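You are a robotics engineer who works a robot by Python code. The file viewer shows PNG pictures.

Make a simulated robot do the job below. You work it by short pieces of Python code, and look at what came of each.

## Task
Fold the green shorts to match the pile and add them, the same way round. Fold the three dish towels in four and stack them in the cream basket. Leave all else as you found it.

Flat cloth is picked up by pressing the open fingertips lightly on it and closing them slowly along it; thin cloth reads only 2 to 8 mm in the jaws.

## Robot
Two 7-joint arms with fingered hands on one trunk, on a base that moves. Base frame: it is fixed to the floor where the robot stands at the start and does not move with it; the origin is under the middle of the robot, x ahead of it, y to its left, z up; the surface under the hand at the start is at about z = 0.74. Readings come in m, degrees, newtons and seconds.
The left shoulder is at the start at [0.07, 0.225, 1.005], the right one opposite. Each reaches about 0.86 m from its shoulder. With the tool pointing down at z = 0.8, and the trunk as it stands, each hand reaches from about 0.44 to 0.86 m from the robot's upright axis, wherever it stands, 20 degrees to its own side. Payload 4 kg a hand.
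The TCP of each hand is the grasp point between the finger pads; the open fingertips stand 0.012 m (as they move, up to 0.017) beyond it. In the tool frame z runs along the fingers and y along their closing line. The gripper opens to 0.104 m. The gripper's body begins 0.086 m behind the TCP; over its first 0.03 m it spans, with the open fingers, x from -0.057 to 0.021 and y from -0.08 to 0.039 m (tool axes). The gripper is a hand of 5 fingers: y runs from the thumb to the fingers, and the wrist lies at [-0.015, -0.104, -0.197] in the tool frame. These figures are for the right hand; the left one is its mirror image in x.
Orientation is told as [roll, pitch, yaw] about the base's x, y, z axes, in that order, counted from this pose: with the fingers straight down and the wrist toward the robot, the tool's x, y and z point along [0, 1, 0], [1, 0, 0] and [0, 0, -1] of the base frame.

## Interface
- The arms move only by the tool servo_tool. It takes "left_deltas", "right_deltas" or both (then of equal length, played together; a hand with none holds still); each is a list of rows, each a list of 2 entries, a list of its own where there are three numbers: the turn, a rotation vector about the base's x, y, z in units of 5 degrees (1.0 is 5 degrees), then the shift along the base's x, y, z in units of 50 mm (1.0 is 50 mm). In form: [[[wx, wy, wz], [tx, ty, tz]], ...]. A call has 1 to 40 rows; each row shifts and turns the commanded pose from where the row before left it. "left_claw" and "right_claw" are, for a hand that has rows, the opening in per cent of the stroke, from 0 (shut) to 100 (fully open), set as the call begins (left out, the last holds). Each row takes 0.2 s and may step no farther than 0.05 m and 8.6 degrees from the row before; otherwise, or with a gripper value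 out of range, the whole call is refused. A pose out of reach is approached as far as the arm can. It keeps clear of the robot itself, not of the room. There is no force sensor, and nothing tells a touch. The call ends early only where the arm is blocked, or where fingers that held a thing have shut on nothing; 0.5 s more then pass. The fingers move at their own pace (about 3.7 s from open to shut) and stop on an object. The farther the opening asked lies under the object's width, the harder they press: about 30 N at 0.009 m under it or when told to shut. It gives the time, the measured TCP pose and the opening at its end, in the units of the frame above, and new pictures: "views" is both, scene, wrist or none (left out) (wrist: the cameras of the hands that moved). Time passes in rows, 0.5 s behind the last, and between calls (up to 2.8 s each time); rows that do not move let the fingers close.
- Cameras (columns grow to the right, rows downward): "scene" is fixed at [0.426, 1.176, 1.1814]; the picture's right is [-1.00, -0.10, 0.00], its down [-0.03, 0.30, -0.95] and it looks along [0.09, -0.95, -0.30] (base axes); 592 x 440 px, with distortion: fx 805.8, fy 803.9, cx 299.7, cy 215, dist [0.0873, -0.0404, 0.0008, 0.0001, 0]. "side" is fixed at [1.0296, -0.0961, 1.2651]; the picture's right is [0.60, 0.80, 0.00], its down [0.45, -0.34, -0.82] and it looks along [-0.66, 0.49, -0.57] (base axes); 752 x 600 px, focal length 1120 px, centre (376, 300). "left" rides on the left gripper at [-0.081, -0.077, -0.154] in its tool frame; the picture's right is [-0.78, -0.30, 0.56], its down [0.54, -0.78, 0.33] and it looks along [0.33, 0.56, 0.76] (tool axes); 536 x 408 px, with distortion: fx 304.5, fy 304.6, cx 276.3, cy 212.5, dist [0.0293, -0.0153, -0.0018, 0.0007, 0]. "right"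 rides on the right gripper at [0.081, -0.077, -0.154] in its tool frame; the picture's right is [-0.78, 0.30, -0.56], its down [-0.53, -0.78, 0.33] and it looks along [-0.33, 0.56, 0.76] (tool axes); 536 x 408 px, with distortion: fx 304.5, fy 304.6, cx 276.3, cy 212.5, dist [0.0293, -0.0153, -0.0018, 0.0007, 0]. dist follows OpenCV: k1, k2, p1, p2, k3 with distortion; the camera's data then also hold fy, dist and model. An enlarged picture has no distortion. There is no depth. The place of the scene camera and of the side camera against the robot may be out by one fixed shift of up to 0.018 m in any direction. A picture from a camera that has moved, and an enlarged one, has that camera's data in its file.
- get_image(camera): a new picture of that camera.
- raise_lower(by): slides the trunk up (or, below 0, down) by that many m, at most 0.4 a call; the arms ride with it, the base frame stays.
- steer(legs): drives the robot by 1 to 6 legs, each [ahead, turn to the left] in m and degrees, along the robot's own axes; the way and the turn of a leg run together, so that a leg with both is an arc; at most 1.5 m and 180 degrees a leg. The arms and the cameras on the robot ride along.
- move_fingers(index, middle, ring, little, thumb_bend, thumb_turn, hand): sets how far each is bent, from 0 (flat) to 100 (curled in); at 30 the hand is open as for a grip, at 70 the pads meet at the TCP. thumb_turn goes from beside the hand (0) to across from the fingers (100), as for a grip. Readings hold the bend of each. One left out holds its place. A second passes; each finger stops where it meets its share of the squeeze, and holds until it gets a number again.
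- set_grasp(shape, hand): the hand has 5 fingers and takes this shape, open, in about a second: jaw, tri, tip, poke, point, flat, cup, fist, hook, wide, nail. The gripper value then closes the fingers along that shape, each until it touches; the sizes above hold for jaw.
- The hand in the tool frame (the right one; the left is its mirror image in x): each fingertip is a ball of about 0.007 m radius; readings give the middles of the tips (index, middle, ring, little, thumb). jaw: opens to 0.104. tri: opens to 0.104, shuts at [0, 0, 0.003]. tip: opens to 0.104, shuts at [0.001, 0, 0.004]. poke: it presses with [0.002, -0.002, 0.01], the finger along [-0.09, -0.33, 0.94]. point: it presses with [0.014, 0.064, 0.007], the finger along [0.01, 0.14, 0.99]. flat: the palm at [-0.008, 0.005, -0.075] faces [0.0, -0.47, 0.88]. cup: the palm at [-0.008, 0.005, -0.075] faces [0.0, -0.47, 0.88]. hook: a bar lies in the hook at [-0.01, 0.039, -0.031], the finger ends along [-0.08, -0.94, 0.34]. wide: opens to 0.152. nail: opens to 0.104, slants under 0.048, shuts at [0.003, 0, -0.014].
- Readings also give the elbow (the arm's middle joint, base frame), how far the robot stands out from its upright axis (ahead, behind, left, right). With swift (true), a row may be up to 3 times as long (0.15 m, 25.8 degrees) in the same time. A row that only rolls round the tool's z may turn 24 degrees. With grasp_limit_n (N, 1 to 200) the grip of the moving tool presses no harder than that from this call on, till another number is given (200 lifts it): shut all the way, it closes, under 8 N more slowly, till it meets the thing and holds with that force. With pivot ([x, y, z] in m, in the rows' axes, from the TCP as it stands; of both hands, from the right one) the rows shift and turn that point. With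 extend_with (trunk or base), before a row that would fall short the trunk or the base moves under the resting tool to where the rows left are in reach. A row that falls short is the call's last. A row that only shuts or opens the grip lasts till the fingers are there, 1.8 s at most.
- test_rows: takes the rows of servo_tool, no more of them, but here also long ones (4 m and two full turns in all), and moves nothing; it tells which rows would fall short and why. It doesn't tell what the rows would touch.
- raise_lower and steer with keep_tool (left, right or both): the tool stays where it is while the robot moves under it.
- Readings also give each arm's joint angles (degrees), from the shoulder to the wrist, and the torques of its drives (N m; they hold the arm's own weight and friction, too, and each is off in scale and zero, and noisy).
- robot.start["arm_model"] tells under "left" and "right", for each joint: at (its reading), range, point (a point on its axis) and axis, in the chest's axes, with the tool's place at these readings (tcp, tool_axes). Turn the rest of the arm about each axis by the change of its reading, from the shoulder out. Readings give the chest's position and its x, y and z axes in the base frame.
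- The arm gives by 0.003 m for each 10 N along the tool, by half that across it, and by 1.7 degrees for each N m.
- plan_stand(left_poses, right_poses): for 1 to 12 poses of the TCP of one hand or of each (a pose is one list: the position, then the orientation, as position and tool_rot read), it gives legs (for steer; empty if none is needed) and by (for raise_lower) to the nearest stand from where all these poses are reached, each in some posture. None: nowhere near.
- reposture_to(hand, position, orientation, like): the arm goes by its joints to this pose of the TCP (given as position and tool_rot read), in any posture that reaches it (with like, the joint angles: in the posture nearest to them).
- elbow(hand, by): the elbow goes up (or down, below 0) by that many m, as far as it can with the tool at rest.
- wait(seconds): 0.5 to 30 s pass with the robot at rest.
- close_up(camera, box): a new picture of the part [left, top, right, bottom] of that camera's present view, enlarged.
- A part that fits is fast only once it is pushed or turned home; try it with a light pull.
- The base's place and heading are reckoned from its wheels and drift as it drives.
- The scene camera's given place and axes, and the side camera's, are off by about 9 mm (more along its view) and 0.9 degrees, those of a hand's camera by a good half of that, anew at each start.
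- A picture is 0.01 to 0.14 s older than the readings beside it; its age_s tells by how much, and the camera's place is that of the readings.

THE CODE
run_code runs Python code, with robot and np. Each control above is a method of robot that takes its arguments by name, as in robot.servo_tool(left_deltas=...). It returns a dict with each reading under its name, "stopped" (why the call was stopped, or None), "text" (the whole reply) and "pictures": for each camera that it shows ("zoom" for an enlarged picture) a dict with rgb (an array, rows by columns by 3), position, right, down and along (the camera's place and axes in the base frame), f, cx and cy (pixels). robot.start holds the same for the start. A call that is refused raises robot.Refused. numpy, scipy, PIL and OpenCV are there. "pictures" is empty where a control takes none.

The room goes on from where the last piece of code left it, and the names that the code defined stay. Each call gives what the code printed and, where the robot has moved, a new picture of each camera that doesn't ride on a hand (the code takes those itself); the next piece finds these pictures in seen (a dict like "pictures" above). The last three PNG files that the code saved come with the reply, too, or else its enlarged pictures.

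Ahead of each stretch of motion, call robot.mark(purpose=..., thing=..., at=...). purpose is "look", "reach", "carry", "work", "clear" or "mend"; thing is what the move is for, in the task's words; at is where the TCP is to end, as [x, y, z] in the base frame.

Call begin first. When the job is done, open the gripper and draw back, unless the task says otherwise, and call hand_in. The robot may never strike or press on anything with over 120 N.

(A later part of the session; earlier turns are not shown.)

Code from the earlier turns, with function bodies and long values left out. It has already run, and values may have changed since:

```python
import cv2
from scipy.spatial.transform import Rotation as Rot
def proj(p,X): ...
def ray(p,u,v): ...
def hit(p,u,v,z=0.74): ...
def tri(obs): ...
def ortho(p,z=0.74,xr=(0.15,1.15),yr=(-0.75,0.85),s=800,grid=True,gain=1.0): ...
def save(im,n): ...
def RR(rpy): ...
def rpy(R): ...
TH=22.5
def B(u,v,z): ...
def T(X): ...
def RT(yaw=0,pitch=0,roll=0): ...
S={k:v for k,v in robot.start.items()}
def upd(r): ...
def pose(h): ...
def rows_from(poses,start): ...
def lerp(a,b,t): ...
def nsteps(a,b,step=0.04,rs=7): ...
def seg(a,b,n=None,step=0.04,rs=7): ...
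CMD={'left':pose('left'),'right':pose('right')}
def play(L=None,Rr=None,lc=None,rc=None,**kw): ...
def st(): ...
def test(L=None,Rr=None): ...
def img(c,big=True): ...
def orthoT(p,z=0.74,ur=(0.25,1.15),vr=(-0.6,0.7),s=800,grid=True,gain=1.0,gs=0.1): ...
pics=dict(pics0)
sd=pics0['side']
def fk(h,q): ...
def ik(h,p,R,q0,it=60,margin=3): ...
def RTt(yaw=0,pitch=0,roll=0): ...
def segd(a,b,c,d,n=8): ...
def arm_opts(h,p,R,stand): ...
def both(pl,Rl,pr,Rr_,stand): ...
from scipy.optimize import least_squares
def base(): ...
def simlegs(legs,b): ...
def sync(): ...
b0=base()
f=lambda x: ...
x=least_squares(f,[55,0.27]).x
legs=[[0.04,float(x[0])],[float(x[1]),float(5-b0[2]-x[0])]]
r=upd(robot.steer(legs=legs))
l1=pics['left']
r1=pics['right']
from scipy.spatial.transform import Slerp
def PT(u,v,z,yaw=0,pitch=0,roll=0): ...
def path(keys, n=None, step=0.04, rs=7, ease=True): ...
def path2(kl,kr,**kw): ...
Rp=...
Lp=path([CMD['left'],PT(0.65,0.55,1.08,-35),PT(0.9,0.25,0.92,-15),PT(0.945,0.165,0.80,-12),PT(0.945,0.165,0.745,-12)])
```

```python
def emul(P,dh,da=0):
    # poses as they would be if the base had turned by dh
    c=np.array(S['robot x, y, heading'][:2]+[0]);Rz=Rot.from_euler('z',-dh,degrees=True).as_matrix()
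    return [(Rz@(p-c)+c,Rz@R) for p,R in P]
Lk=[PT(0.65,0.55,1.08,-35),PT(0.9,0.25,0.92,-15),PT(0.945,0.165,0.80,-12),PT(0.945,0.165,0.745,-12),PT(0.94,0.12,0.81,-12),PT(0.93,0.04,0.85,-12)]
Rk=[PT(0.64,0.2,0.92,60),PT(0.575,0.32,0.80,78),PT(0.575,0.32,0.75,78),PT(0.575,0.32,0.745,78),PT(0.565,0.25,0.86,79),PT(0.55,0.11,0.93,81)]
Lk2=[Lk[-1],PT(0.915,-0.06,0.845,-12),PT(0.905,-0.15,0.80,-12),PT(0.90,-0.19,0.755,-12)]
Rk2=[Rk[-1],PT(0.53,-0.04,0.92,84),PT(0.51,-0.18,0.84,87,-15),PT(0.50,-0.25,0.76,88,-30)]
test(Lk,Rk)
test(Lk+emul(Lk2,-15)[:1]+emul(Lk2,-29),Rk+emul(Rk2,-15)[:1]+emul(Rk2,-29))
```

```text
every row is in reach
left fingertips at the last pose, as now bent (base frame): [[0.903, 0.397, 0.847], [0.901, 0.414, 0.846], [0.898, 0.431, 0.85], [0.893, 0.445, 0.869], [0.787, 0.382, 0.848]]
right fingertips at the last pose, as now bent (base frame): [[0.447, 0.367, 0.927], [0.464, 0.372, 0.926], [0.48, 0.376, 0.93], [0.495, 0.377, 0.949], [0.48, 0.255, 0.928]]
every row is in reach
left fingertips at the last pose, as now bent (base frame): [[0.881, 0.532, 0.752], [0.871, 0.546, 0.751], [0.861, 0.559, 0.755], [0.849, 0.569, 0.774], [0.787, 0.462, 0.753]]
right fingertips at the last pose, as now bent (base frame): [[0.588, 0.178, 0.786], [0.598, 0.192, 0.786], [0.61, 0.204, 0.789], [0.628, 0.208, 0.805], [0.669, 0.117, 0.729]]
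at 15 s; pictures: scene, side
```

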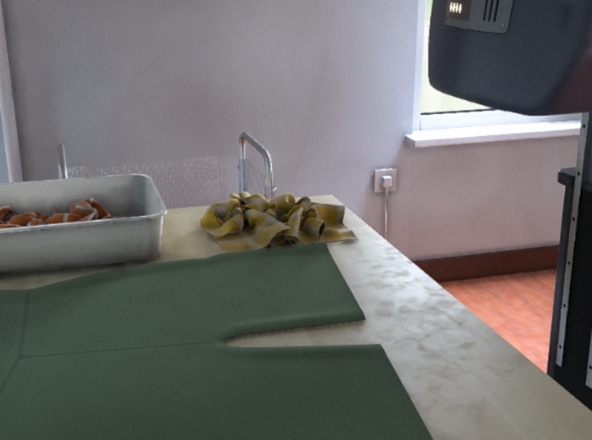

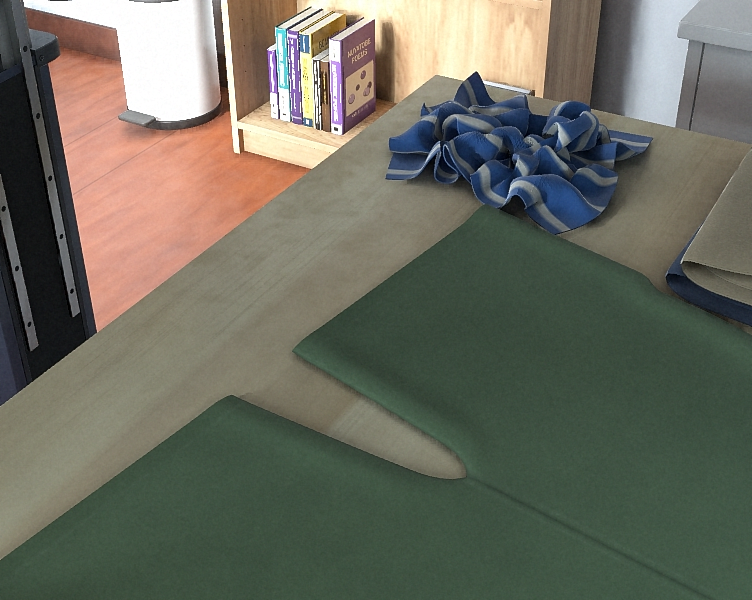

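```python
Lk=[CMD['left'],PT(0.65,0.55,1.08,-35),PT(0.9,0.25,0.92,-22),PT(0.945,0.172,0.785,-20)]
Rk=[CMD['right'],PT(0.66,0.18,0.96,55),PT(0.57,0.30,0.83,76),PT(0.562,0.315,0.785,78)]
Lp=path(Lk);Rp=path(Rk);print(len(Lp),len(Rp))
robot.mark(purpose='reach',thing='green shorts',at=[float(x) for x in Lk[-1][0]])
r=play(Lp,Rp,lc=52,rc=48)
print(S['left_fingertips'],S['right_fingertips'],S['left_bend'],S['right_bend'],S['left_joint torques'],S['right_joint torques'])
img('right');img('left')
```

```text
26 17
left T [0.9463 0.1713 0.7847] rpy [ -0.2   0.2 -20. ] w 0.0532 err [ 1.3 -0.7 -0.3] q [65.3, 14.9, -89.6, 59.1, 51.1, -40.2, 35.2] elb [0.63 0.41 1.08]
right T [0.5624 0.3146 0.7847] rpy [ 0.  -0.1 78. ] w 0.0489 err [ 0.4 -0.4 -0.3] q [55.6, 0.1, -102.8, 98.3, 31.8, -53.2, 38.3] elb [ 0.63 -0.09  1.02]
t 20.9 chest [0.282 0.094 1.215]
[[-0.0066, 0.0339, 0.0041], [0.0117, 0.0338, 0.0031], [0.0271, 0.034, -0.0005], [0.0415, 0.0374, -0.0121], [0.0005, -0.0337, 0.0021]] [[0.0058, 0.032, 0.004], [-0.0109, 0.0317, 0.0044], [-0.0268, 0.033, -0.0003], [-0.0423, 0.034, -0.0123], [-0.0004, -0.0324, 0.0029]] [49.0, 50.0, 49.0, 49.0, 50.0, 100.0] [51.0, 51.0, 50.0, 51.0, 51.0, 100.0] [18.11, 0.06, 5.79, 2.07, -0.39, 0.63, -0.02] [11.24, -2.73, 6.14, 2.92, -0.22, 0.79, -0.03]
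at 21 s; pictures: scene, side, right.png, left.png
```

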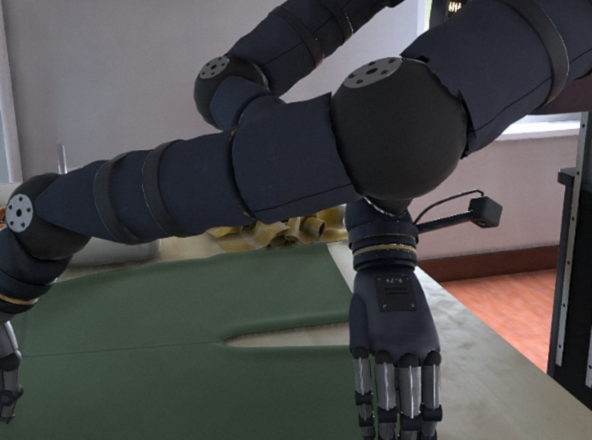

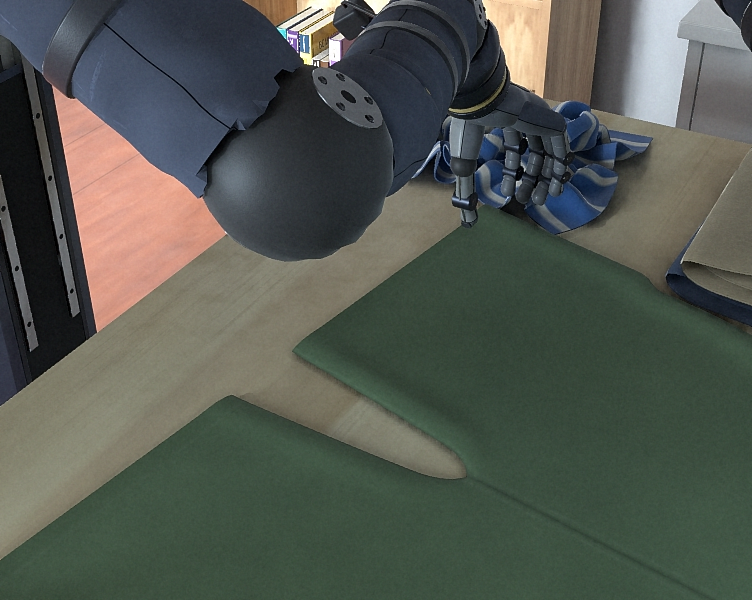

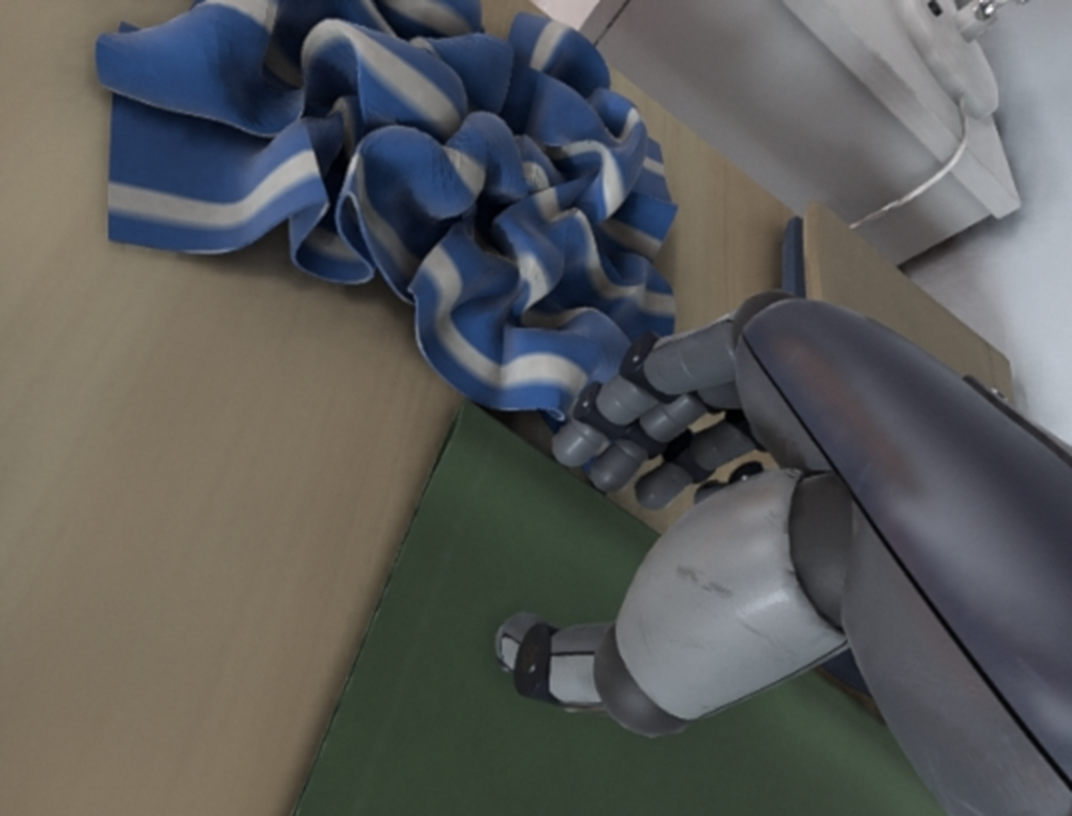

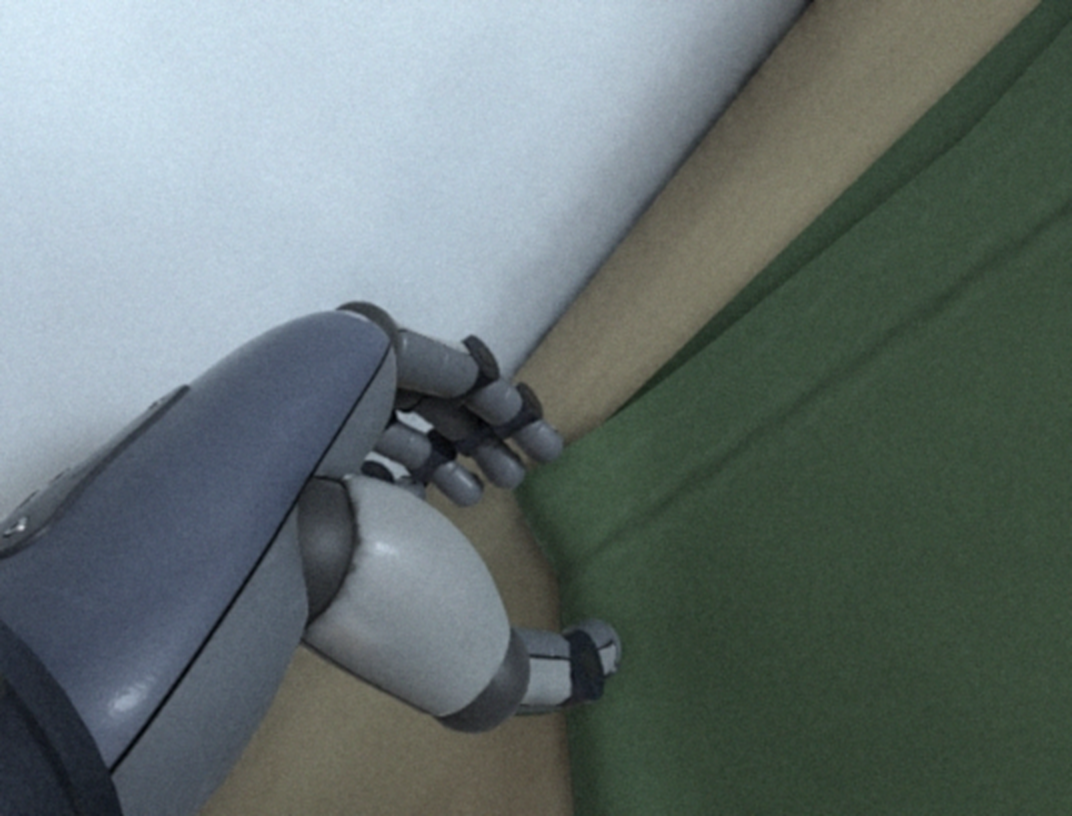

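```python
def tips(h,ps=None):
    p,R=ps or pose(h);return p+np.array(S[h+'_fingertips'])@R.T
def over(c,h,z=0.738,extra=None,k=2):
    p=pics[c];im=cv2.resize(p['rgb'],None,fx=k,fy=k,interpolation=cv2.INTER_CUBIC)
    for hh in ([h] if isinstance(h,str) else h):
      for t in tips(hh):
        a=proj(p,t)*k+(k-1)/2;b=proj(p,[t[0],t[1],z])*k+(k-1)/2
        if np.isfinite(a).all() and np.isfinite(b).all():
            cv2.circle(im,tuple(a.astype(int)),3,(255,255,0),-1);cv2.line(im,tuple(a.astype(int)),tuple(b.astype(int)),(255,255,0),1);cv2.circle(im,tuple(b.astype(int)),5,(255,0,0),2)
    for X in (extra or []):
        a=proj(p,X)*k+(k-1)/2
        if np.isfinite(a).all(): cv2.drawMarker(im,tuple(a.astype(int)),(0,255,255),cv2.MARKER_CROSS,14,1)
    save(im,c+'_o')
over('right','right');over('left','left',0.745)
img('side',False);over('side','right')
X,e=tri([(pics['right'],233,200.5),(sd,484,206)]);print(T(X),e)
X,e=tri([(pics['right'],54,119.5),(sd,386,180)]);print(T(X),e)
X,e=tri([(pics['right'],54,119.5),(l1,372,189)]);print(T(X),e)
```

```text
[0.53678701 0.36761154 0.74059076] [0.0075, 0.0075]
[0.41250325 0.38906798 0.71910751] [0.0019, 0.0019]
[0.41874103 0.37611293 0.74170199] [0.0008, 0.0008]
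at 21 s; pictures: right_o.png, left_o.png, side_o.png
```

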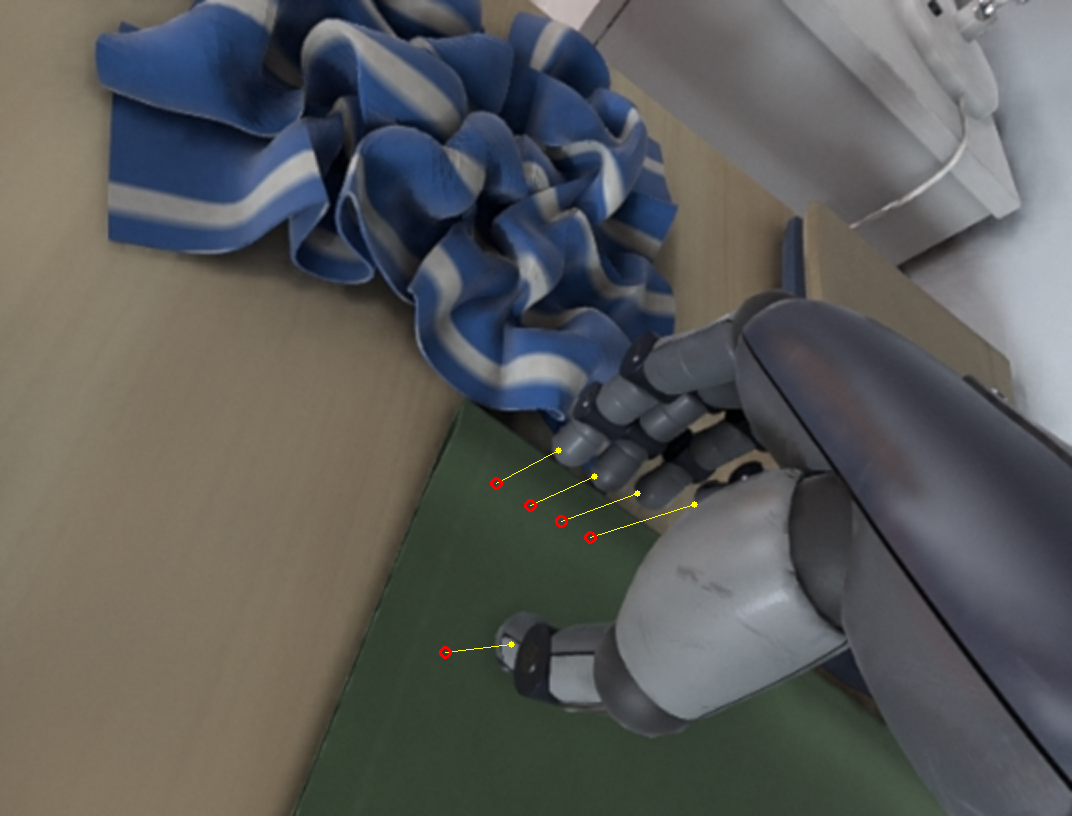

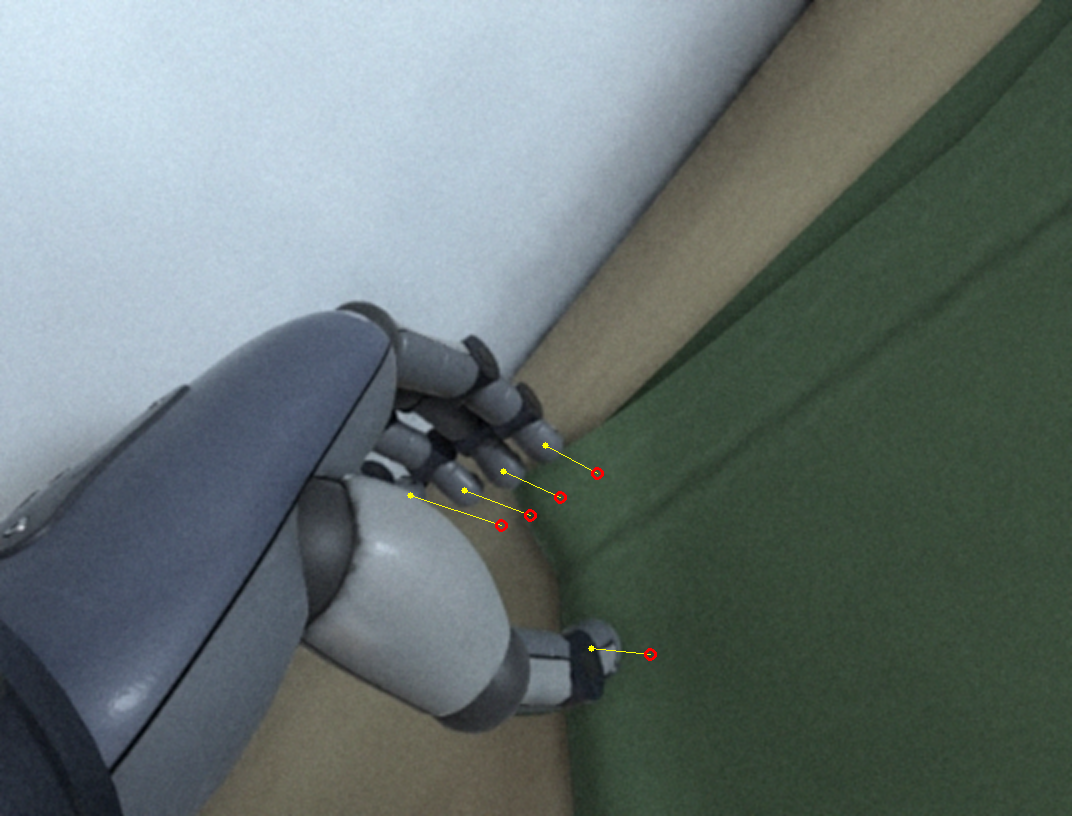

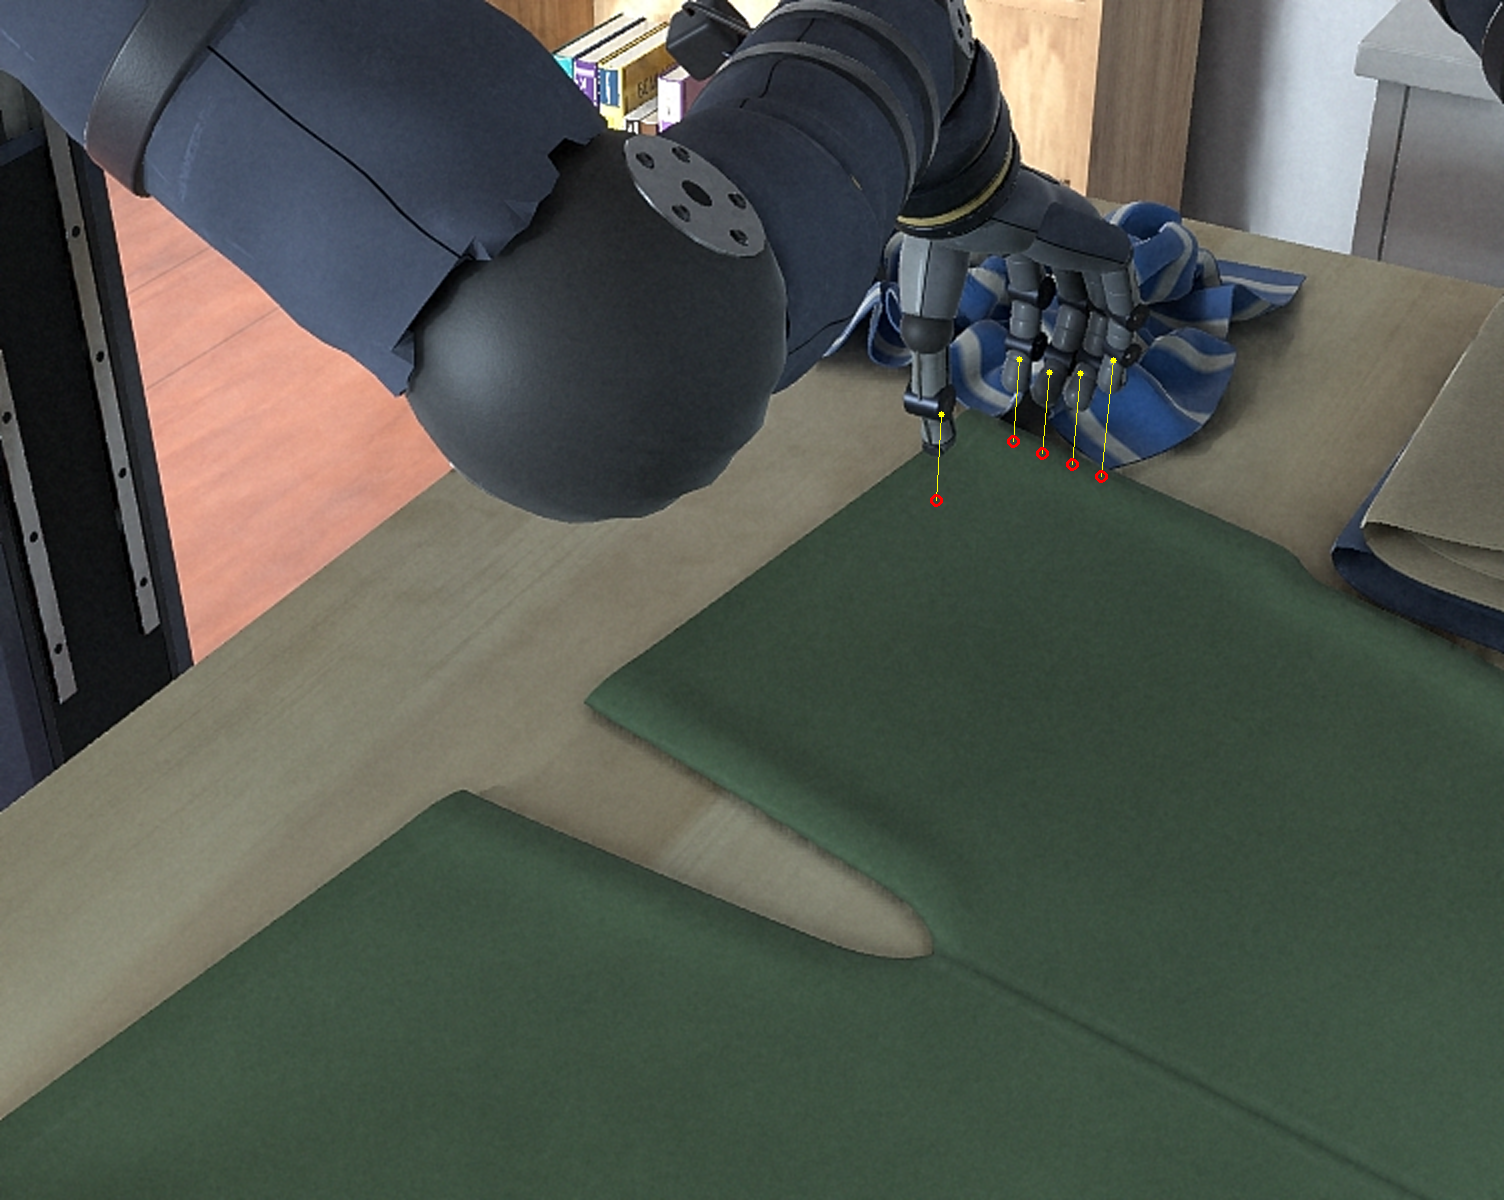

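```python
def force(h,tau0):
    p,R,pts,axs=fk(h,S[h+'_joint angles']);J=np.cross(axs,p-pts)
    dt=np.array(S[h+'_joint torques'])-tau0
    F=np.linalg.lstsq(J,-dt,rcond=None)[0]
    return (F@np.array(S['chest axes'])).round(1)
def moved(h,du=0,dv=0,dz=0): return (CMD[h][0]+B(du,dv,dz),CMD[h][1])
L=seg(CMD['left'],PT(0.945,0.173,0.760,-20),n=3);Rr=seg(CMD['right'],PT(0.562,0.318,0.760,78),n=3)
play(L,Rr)
tau={h:np.array(S[h+'_joint torques']) for h in CMD}
for i in range(3):
    play([moved('left',dz=-0.003)],[moved('right',dz=-0.003)])
    print('F',force('left',tau['left']),force('right',tau['right']),S['left_bend'],S['right_bend'])
    if max(pose(h)[0][2]-CMD[h][0][2] for h in CMD)>0.0015:break
```

```text
left T [0.9452 0.1723 0.7597] rpy [ -0.2   0.2 -20. ] w 0.0532 err [ 0.2 -0.7 -0.3] q [63.0, 13.3, -89.6, 55.1, 50.4, -37.3, 34.0] elb [0.62 0.4  1.07]
right T [0.5626 0.3176 0.7598] rpy [ 0.  -0.1 78. ] w 0.0489 err [ 0.6 -0.4 -0.2] q [53.2, -0.5, -103.9, 94.3, 30.1, -50.3, 37.4] elb [ 0.62 -0.09  1.01]
t 22.1 chest [0.281 0.095 1.215]
left T [0.9461 0.1725 0.7576] rpy [ -0.2   0.1 -20. ] w 0.0532 err [ 1.1 -0.5  0.6] q [62.8, 13.0, -89.6, 54.4, 50.6, -37.0, 33.6] elb [0.62 0.4  1.07]
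right T [0.5631 0.3177 0.757 ] rpy [ 0.  -0.1 78. ] w 0.0489 err [ 1.1 -0.3  0. ] q [52.9, -0.6, -104.0, 93.8, 29.9, -49.9, 37.2] elb [ 0.62 -0.09  1.01]
t 22.7 chest [0.281 0.095 1.215]
F [ 2.7 -0.  -1.1] [ 0.4  0.9 -1.2] [49.0, 50.0, 49.0, 49.0, 50.0, 100.0] [51.0, 51.0, 50.0, 51.0, 51.0, 100.0]
left T [0.9463 0.1723 0.7559] rpy [ -0.2   0.  -20. ] w 0.0529 err [ 1.3 -0.7  1.9] q [62.6, 12.8, -89.6, 53.9, 50.5, -36.6, 33.5] elb [0.62 0.4  1.06]
right T [0.5619 0.3182 0.7543] rpy [-0.1 -0.1 78. ] w 0.0489 err [-0.1  0.2  0.3] q [52.5, -0.7, -104.2, 93.4, 29.5, -49.6, 37.2] elb [ 0.62 -0.08  1.01]
t 23.3 chest [0.281 0.095 1.215]
F [3.3 0.1 1. ] [0.9 0.6 0.4] [49.0, 50.0, 49.0, 49.0, 50.0, 100.0] [51.0, 51.0, 50.0, 51.0, 50.0, 100.0]
at 23 s; pictures: scene, side
```

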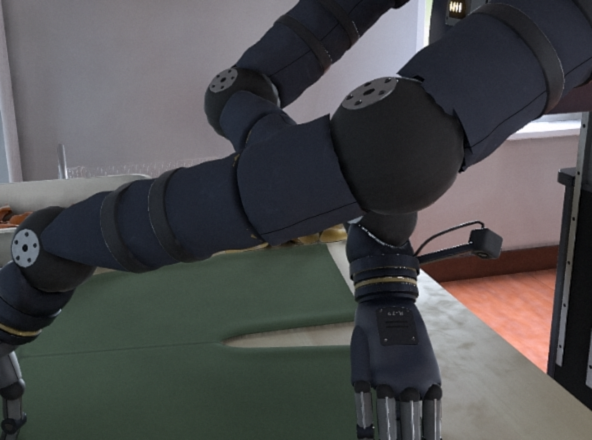

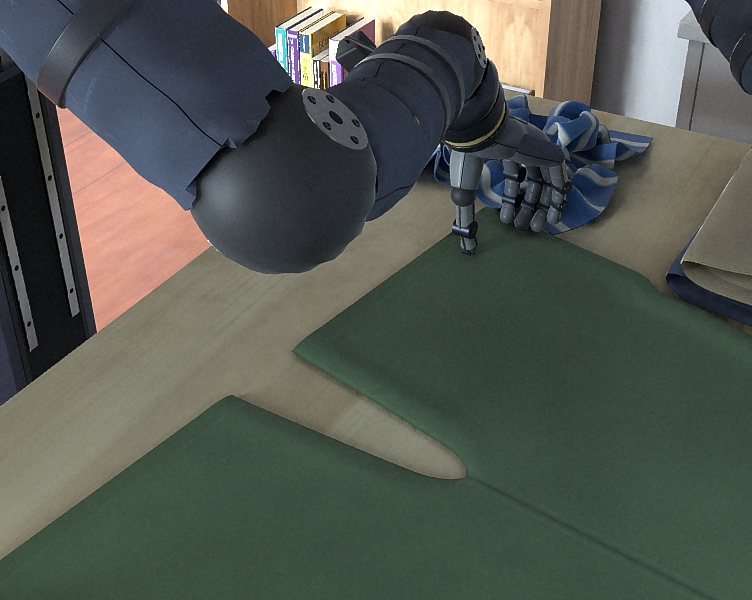

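```python
play([moved('left',dz=-0.002)],[moved('right',dz=-0.003)])
print('F',force('left',tau['left']),force('right',tau['right']),S['left_bend'],S['right_bend'],S['left_fingertips'],S['right_fingertips'])
img('right');img('left')
```

```text
left T [0.9464 0.1721 0.7555] rpy [ -0.1  -0.3 -20. ] w 0.0527 err [ 1.4 -0.9  3.5] q [62.5, 12.7, -89.5, 53.7, 50.1, -36.3, 33.7] elb [0.62 0.4  1.06]
right T [0.5621 0.3184 0.7534] rpy [-0.1 -0.2 78. ] w 0.0497 err [0.1 0.4 2.4] q [52.4, -0.7, -104.2, 93.1, 29.5, -49.4, 37.1] elb [ 0.62 -0.08  1.01]
t 24.0 chest [0.28  0.094 1.215]
F [4.2 0.6 3.6] [0.8 0.8 3.7] [50.0, 50.0, 49.0, 49.0, 50.0, 100.0] [51.0, 51.0, 50.0, 51.0, 50.0, 100.0] [[-0.0066, 0.0339, 0.0041], [0.0105, 0.0326, 0.0043], [0.0271, 0.034, -0.0005], [0.0415, 0.0374, -0.0121], [0.0003, -0.0351, 0.0011]] [[0.0058, 0.032, 0.004], [-0.0109, 0.0317, 0.0044], [-0.0268, 0.033, -0.0003], [-0.0423, 0.034, -0.0123], [0.0001, -0.0326, 0.0028]]
at 24 s; pictures: scene, side, right.png, left.png
```

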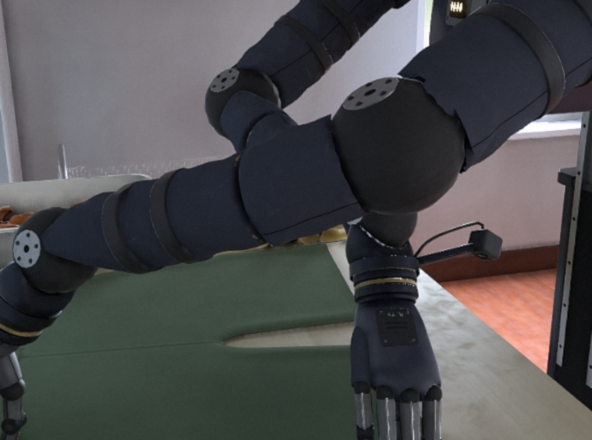

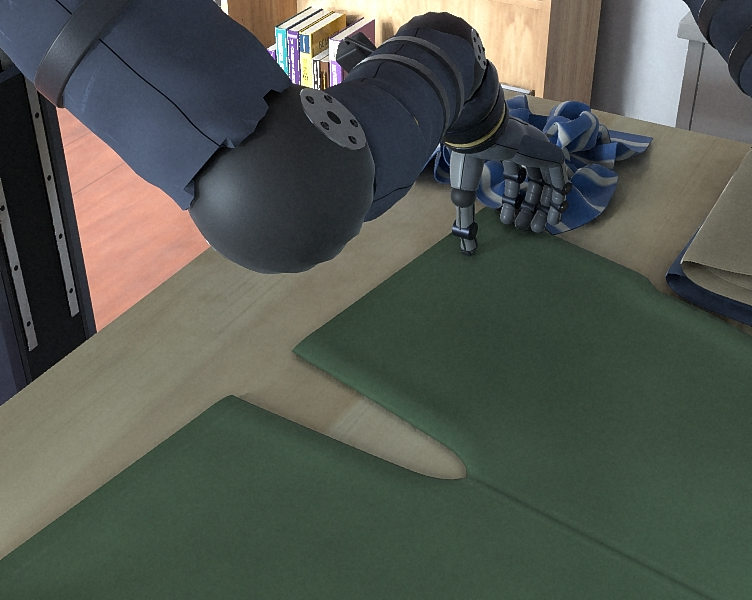

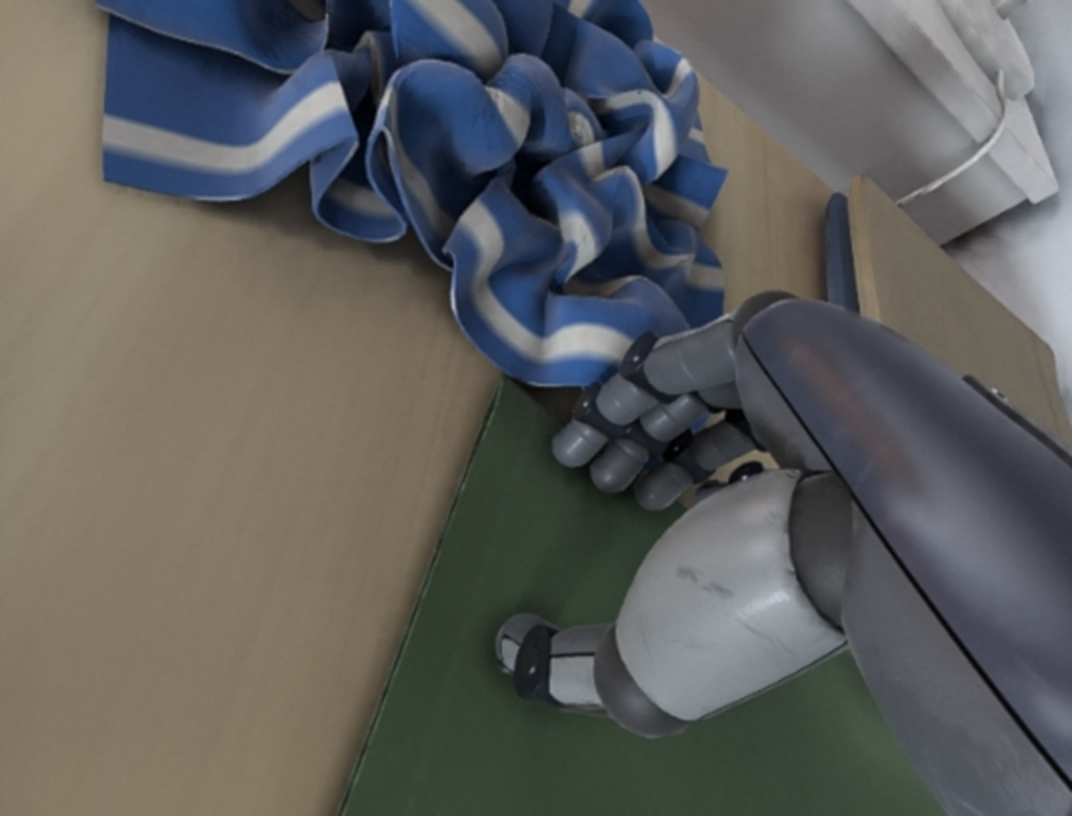

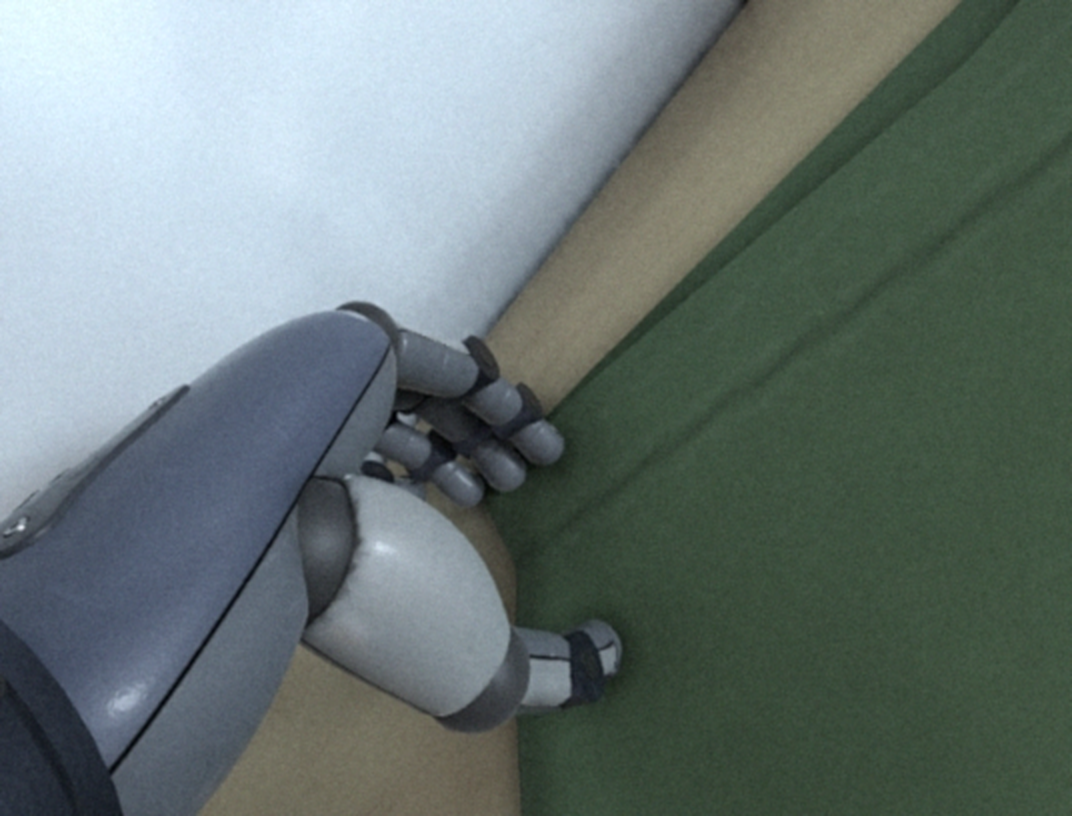

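```python
def pinchrows(h,k,w=None,n=None):
    # k=+1: thumb stays put, k=-1: fingers stay put, 0: both move
    w=w or S[h+'_gripper_width'];p,R=CMD[h];n0=max(2,int(round(w/0.0056)))
    d=-R[:,1]*k*(w/2-0.002);d[2]=0
    return [(p+d*min(1,(i+1)/n0),R) for i in range(n or n0+3)]
robot.mark(purpose='reach',thing='green shorts',at=[float(x) for x in CMD['right'][0]])
r=play(pinchrows('left',1,n=12),pinchrows('right',1,n=12),lc=0,rc=0)
print(S['left_bend'],S['right_bend'],S['left_fingertips'],S['right_fingertips'])
img('right');img('left')
```

```text
left T [0.9233 0.1778 0.7562] rpy [ -0.3  -0.2 -20.2] w 0.0 err [ 1.2 -3.5  4.2] q [61.5, 17.4, -89.3, 62.6, 45.2, -38.7, 39.0] elb [0.61 0.42 1.06]
right T [0.5567 0.2964 0.7553] rpy [-0.  -0.4 78.1] w 0.0 err [-0.5  0.8  4.3] q [53.0, 2.8, -105.1, 98.1, 27.9, -50.0, 39.0] elb [ 0.63 -0.11  1.01]
t 26.9 chest [0.28  0.094 1.214]
[68.0, 71.0, 72.0, 72.0, 70.0, 100.0] [69.0, 71.0, 72.0, 72.0, 70.0, 100.0] [[-0.0058, 0.0043, 0.0056], [0.0129, 0.0015, 0.0034], [0.0266, -0.0003, -0.0003], [0.043, 0.0024, -0.0121], [-0.0013, -0.0089, 0.0043]] [[0.0076, 0.0026, 0.0041], [-0.0137, 0.0035, 0.0041], [-0.028, 0.0, 0.0012], [-0.0419, 0.0017, -0.0122], [0.0005, -0.0128, 0.0036]]
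at 27 s; pictures: scene, side, right.png, left.png
```

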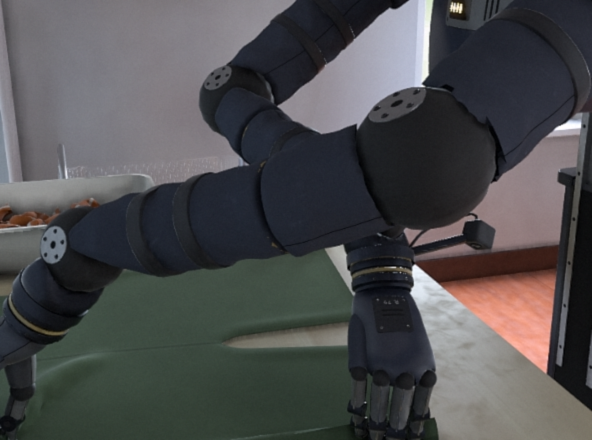

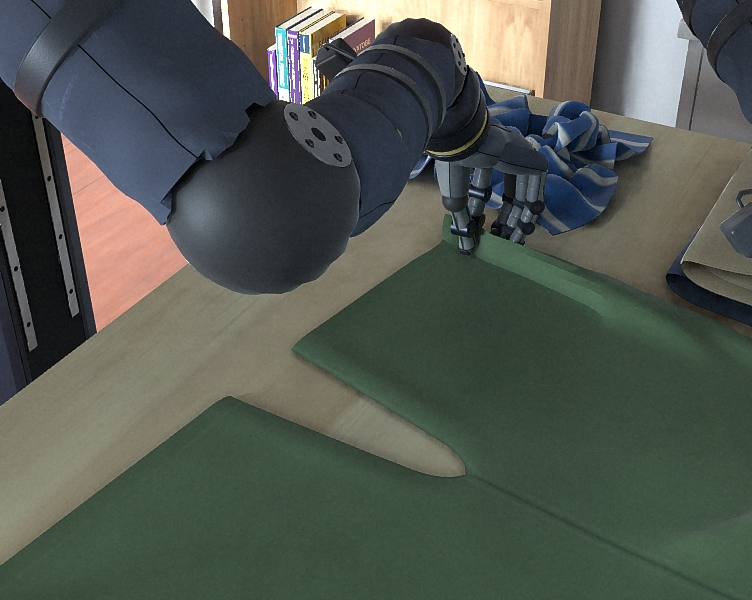

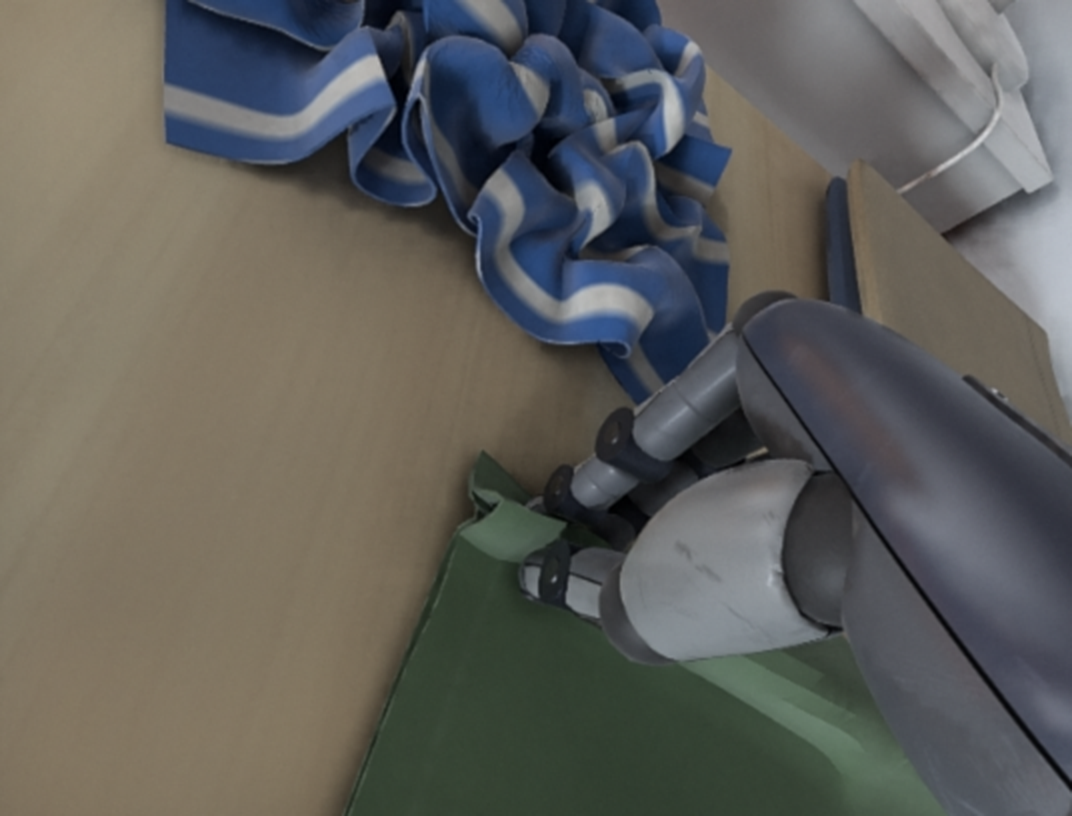

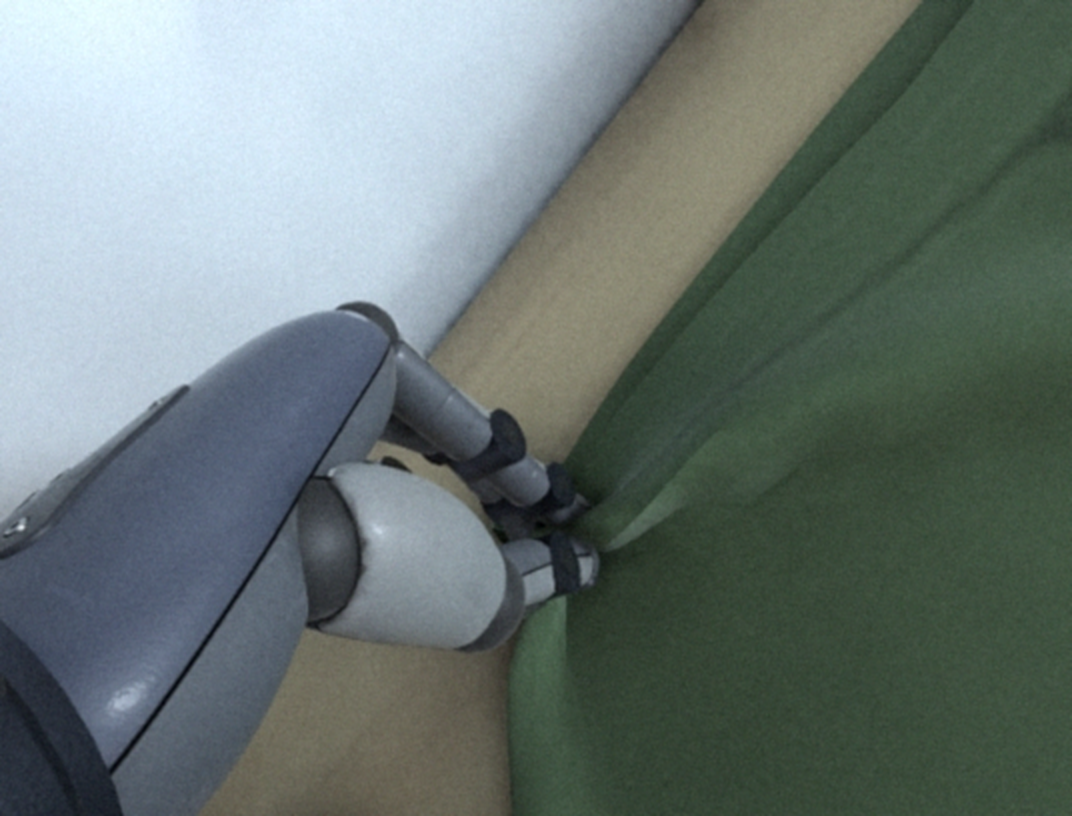

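```python
Lk=[CMD['left'],PT(0.922,0.172,0.775,-20),PT(0.92,0.15,0.805,-19)]
Rk=[CMD['right'],PT(0.556,0.29,0.78,78),PT(0.552,0.26,0.825,79)]
robot.mark(purpose='work',thing='green shorts',at=[float(x) for x in B(0.495,-0.25,0.76)])
Lp,Rp=path2(Lk,Rk,step=0.02)
r=play(Lp,Rp)
img('right');img('left')
```

```text
left T [0.9205 0.1498 0.8054] rpy [ -0.1   0.3 -19. ] w 0.0 err [ 0.5 -0.2  0.4] q [65.4, 16.7, -88.4, 69.3, 44.2, -47.2, 44.4] elb [0.62 0.42 1.08]
right T [0.5535 0.2593 0.825 ] rpy [-0.1 -0.2 78.9] w 0.0 err [ 1.5 -0.7  0. ] q [58.9, 9.2, -101.4, 113.6, 32.5, -58.2, 39.7] elb [ 0.65 -0.14  1.04]
t 28.6 chest [0.281 0.095 1.214]
at 29 s; pictures: scene, side, right.png, left.png
```

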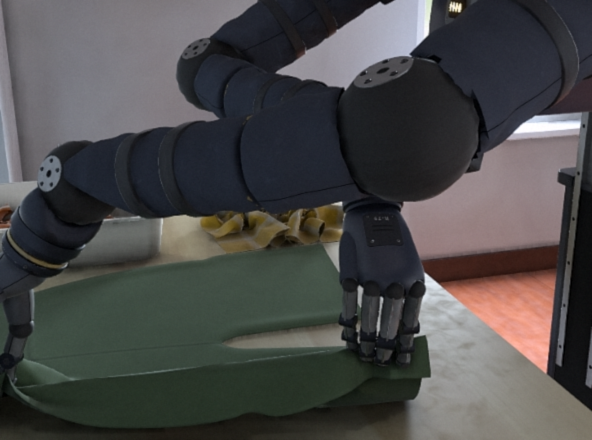

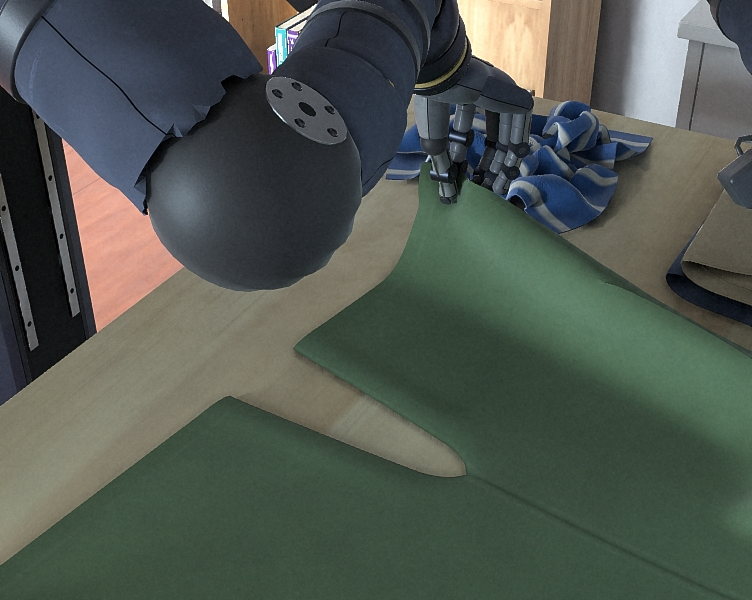

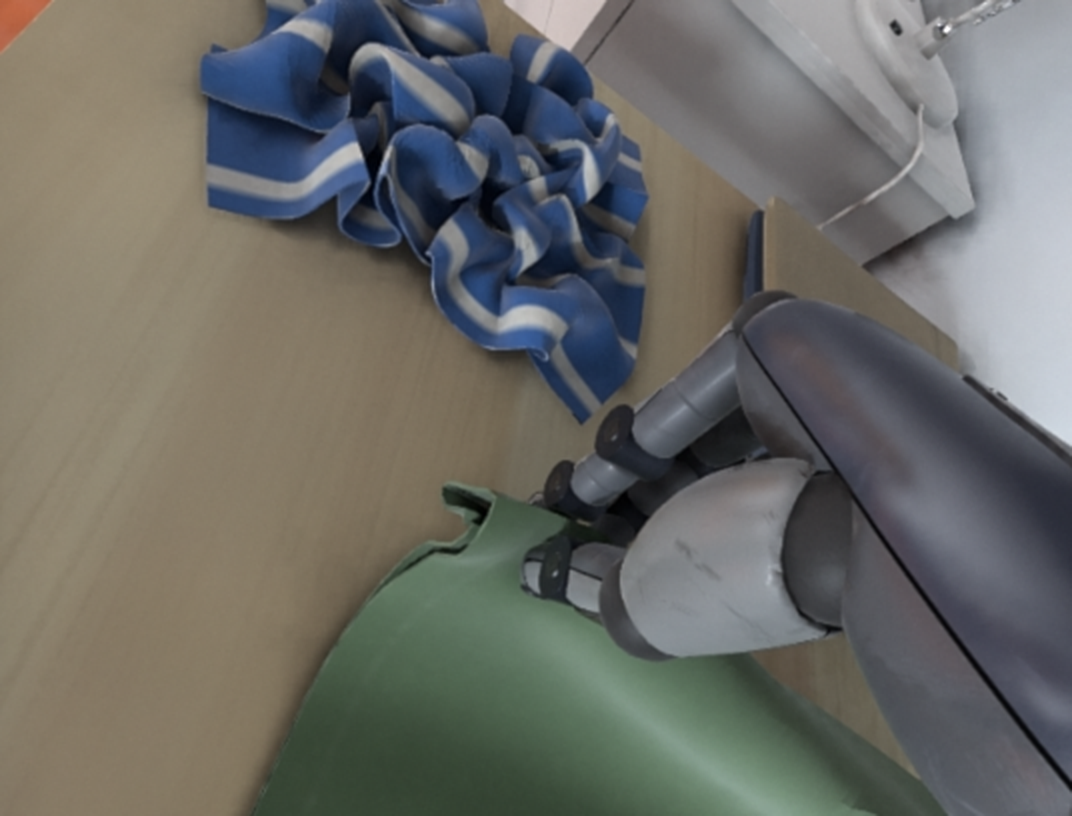

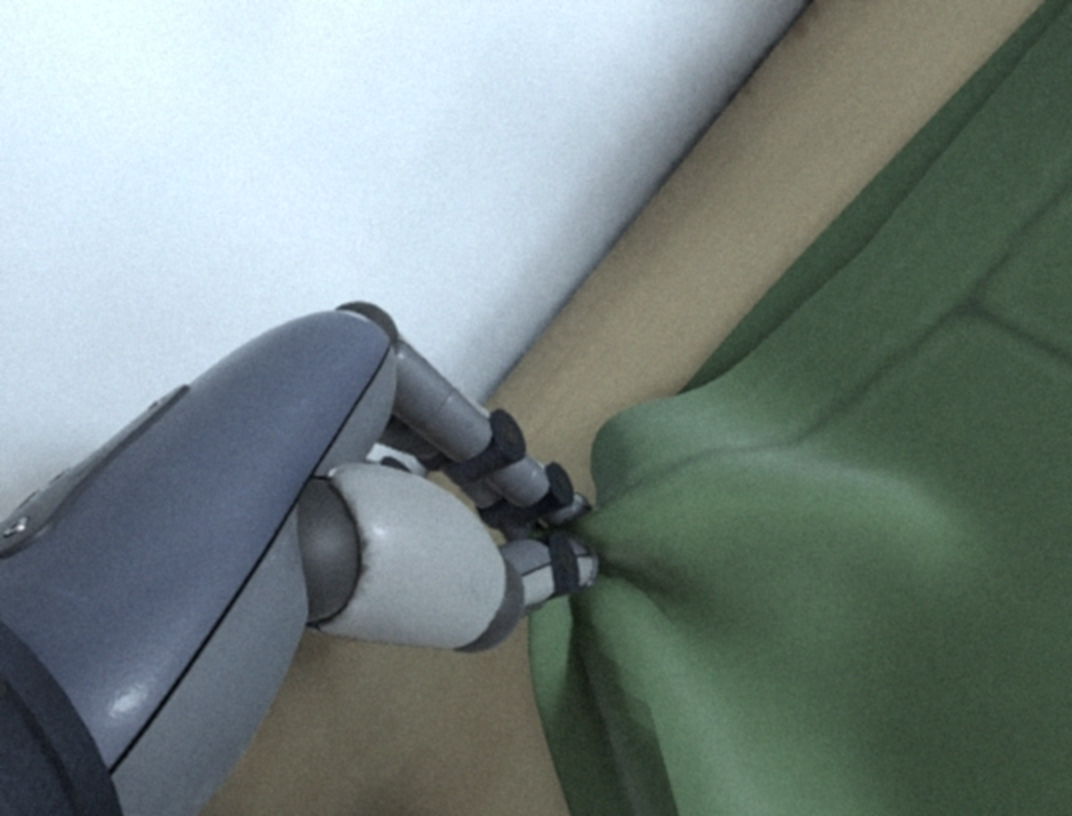

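```python
Lk=[CMD['left'],PT(0.918,0.10,0.845,-17),PT(0.912,0.035,0.868,-15)]
Rk=[CMD['right'],PT(0.546,0.19,0.89,80),PT(0.538,0.10,0.93,81)]
Lp,Rp=path2(Lk,Rk,step=0.03)
r=play(Lp,Rp)
r=upd(robot.steer(legs=[[0,-29]],keep_tool='both'));print(r['stopped']);st();print(base())
img('right');img('left')
```

```text
left T [0.9134 0.0341 0.8686] rpy [ -0.1   0.3 -15.1] w 0.0 err [ 1.4 -0.9  0.6] q [70.4, 1.6, -86.8, 65.2, 41.8, -59.8, 54.6] elb [0.65 0.33 1.1 ]
right T [0.5411 0.1138 0.9252] rpy [-0.1  0.1 81. ] w 0.0 err [ 3.1 13.8 -4.8] q [71.4, 35.8, -97.6, 143.9, 45.1, -60.7, 36.8] elb [ 0.64 -0.28  1.12]
t 30.8 chest [0.282 0.095 1.214]
None
left T [0.9131 0.0357 0.8681] rpy [ -0.1   0.  -14.9] w 0.0 err [1.1 0.7 0.1] q [65.9, 45.6, -83.7, 98.9, 35.9, -67.8, 73.7] elb [0.74 0.37 1.12]
right T [0.5414 0.1139 0.9246] rpy [ 0.3  0.2 81. ] w 0.0 err [ 3.4 13.9 -5.4] q [76.7, 8.5, -98.5, 123.3, 66.1, -52.5, 12.5] elb [ 0.53 -0.3   1.14]
t 36.0 chest [0.281 0.094 1.214]
(np.float64(0.2837671783952894), np.float64(0.0932015475492547), -24.9)
at 36 s; pictures: scene, side, right.png, left.png
```

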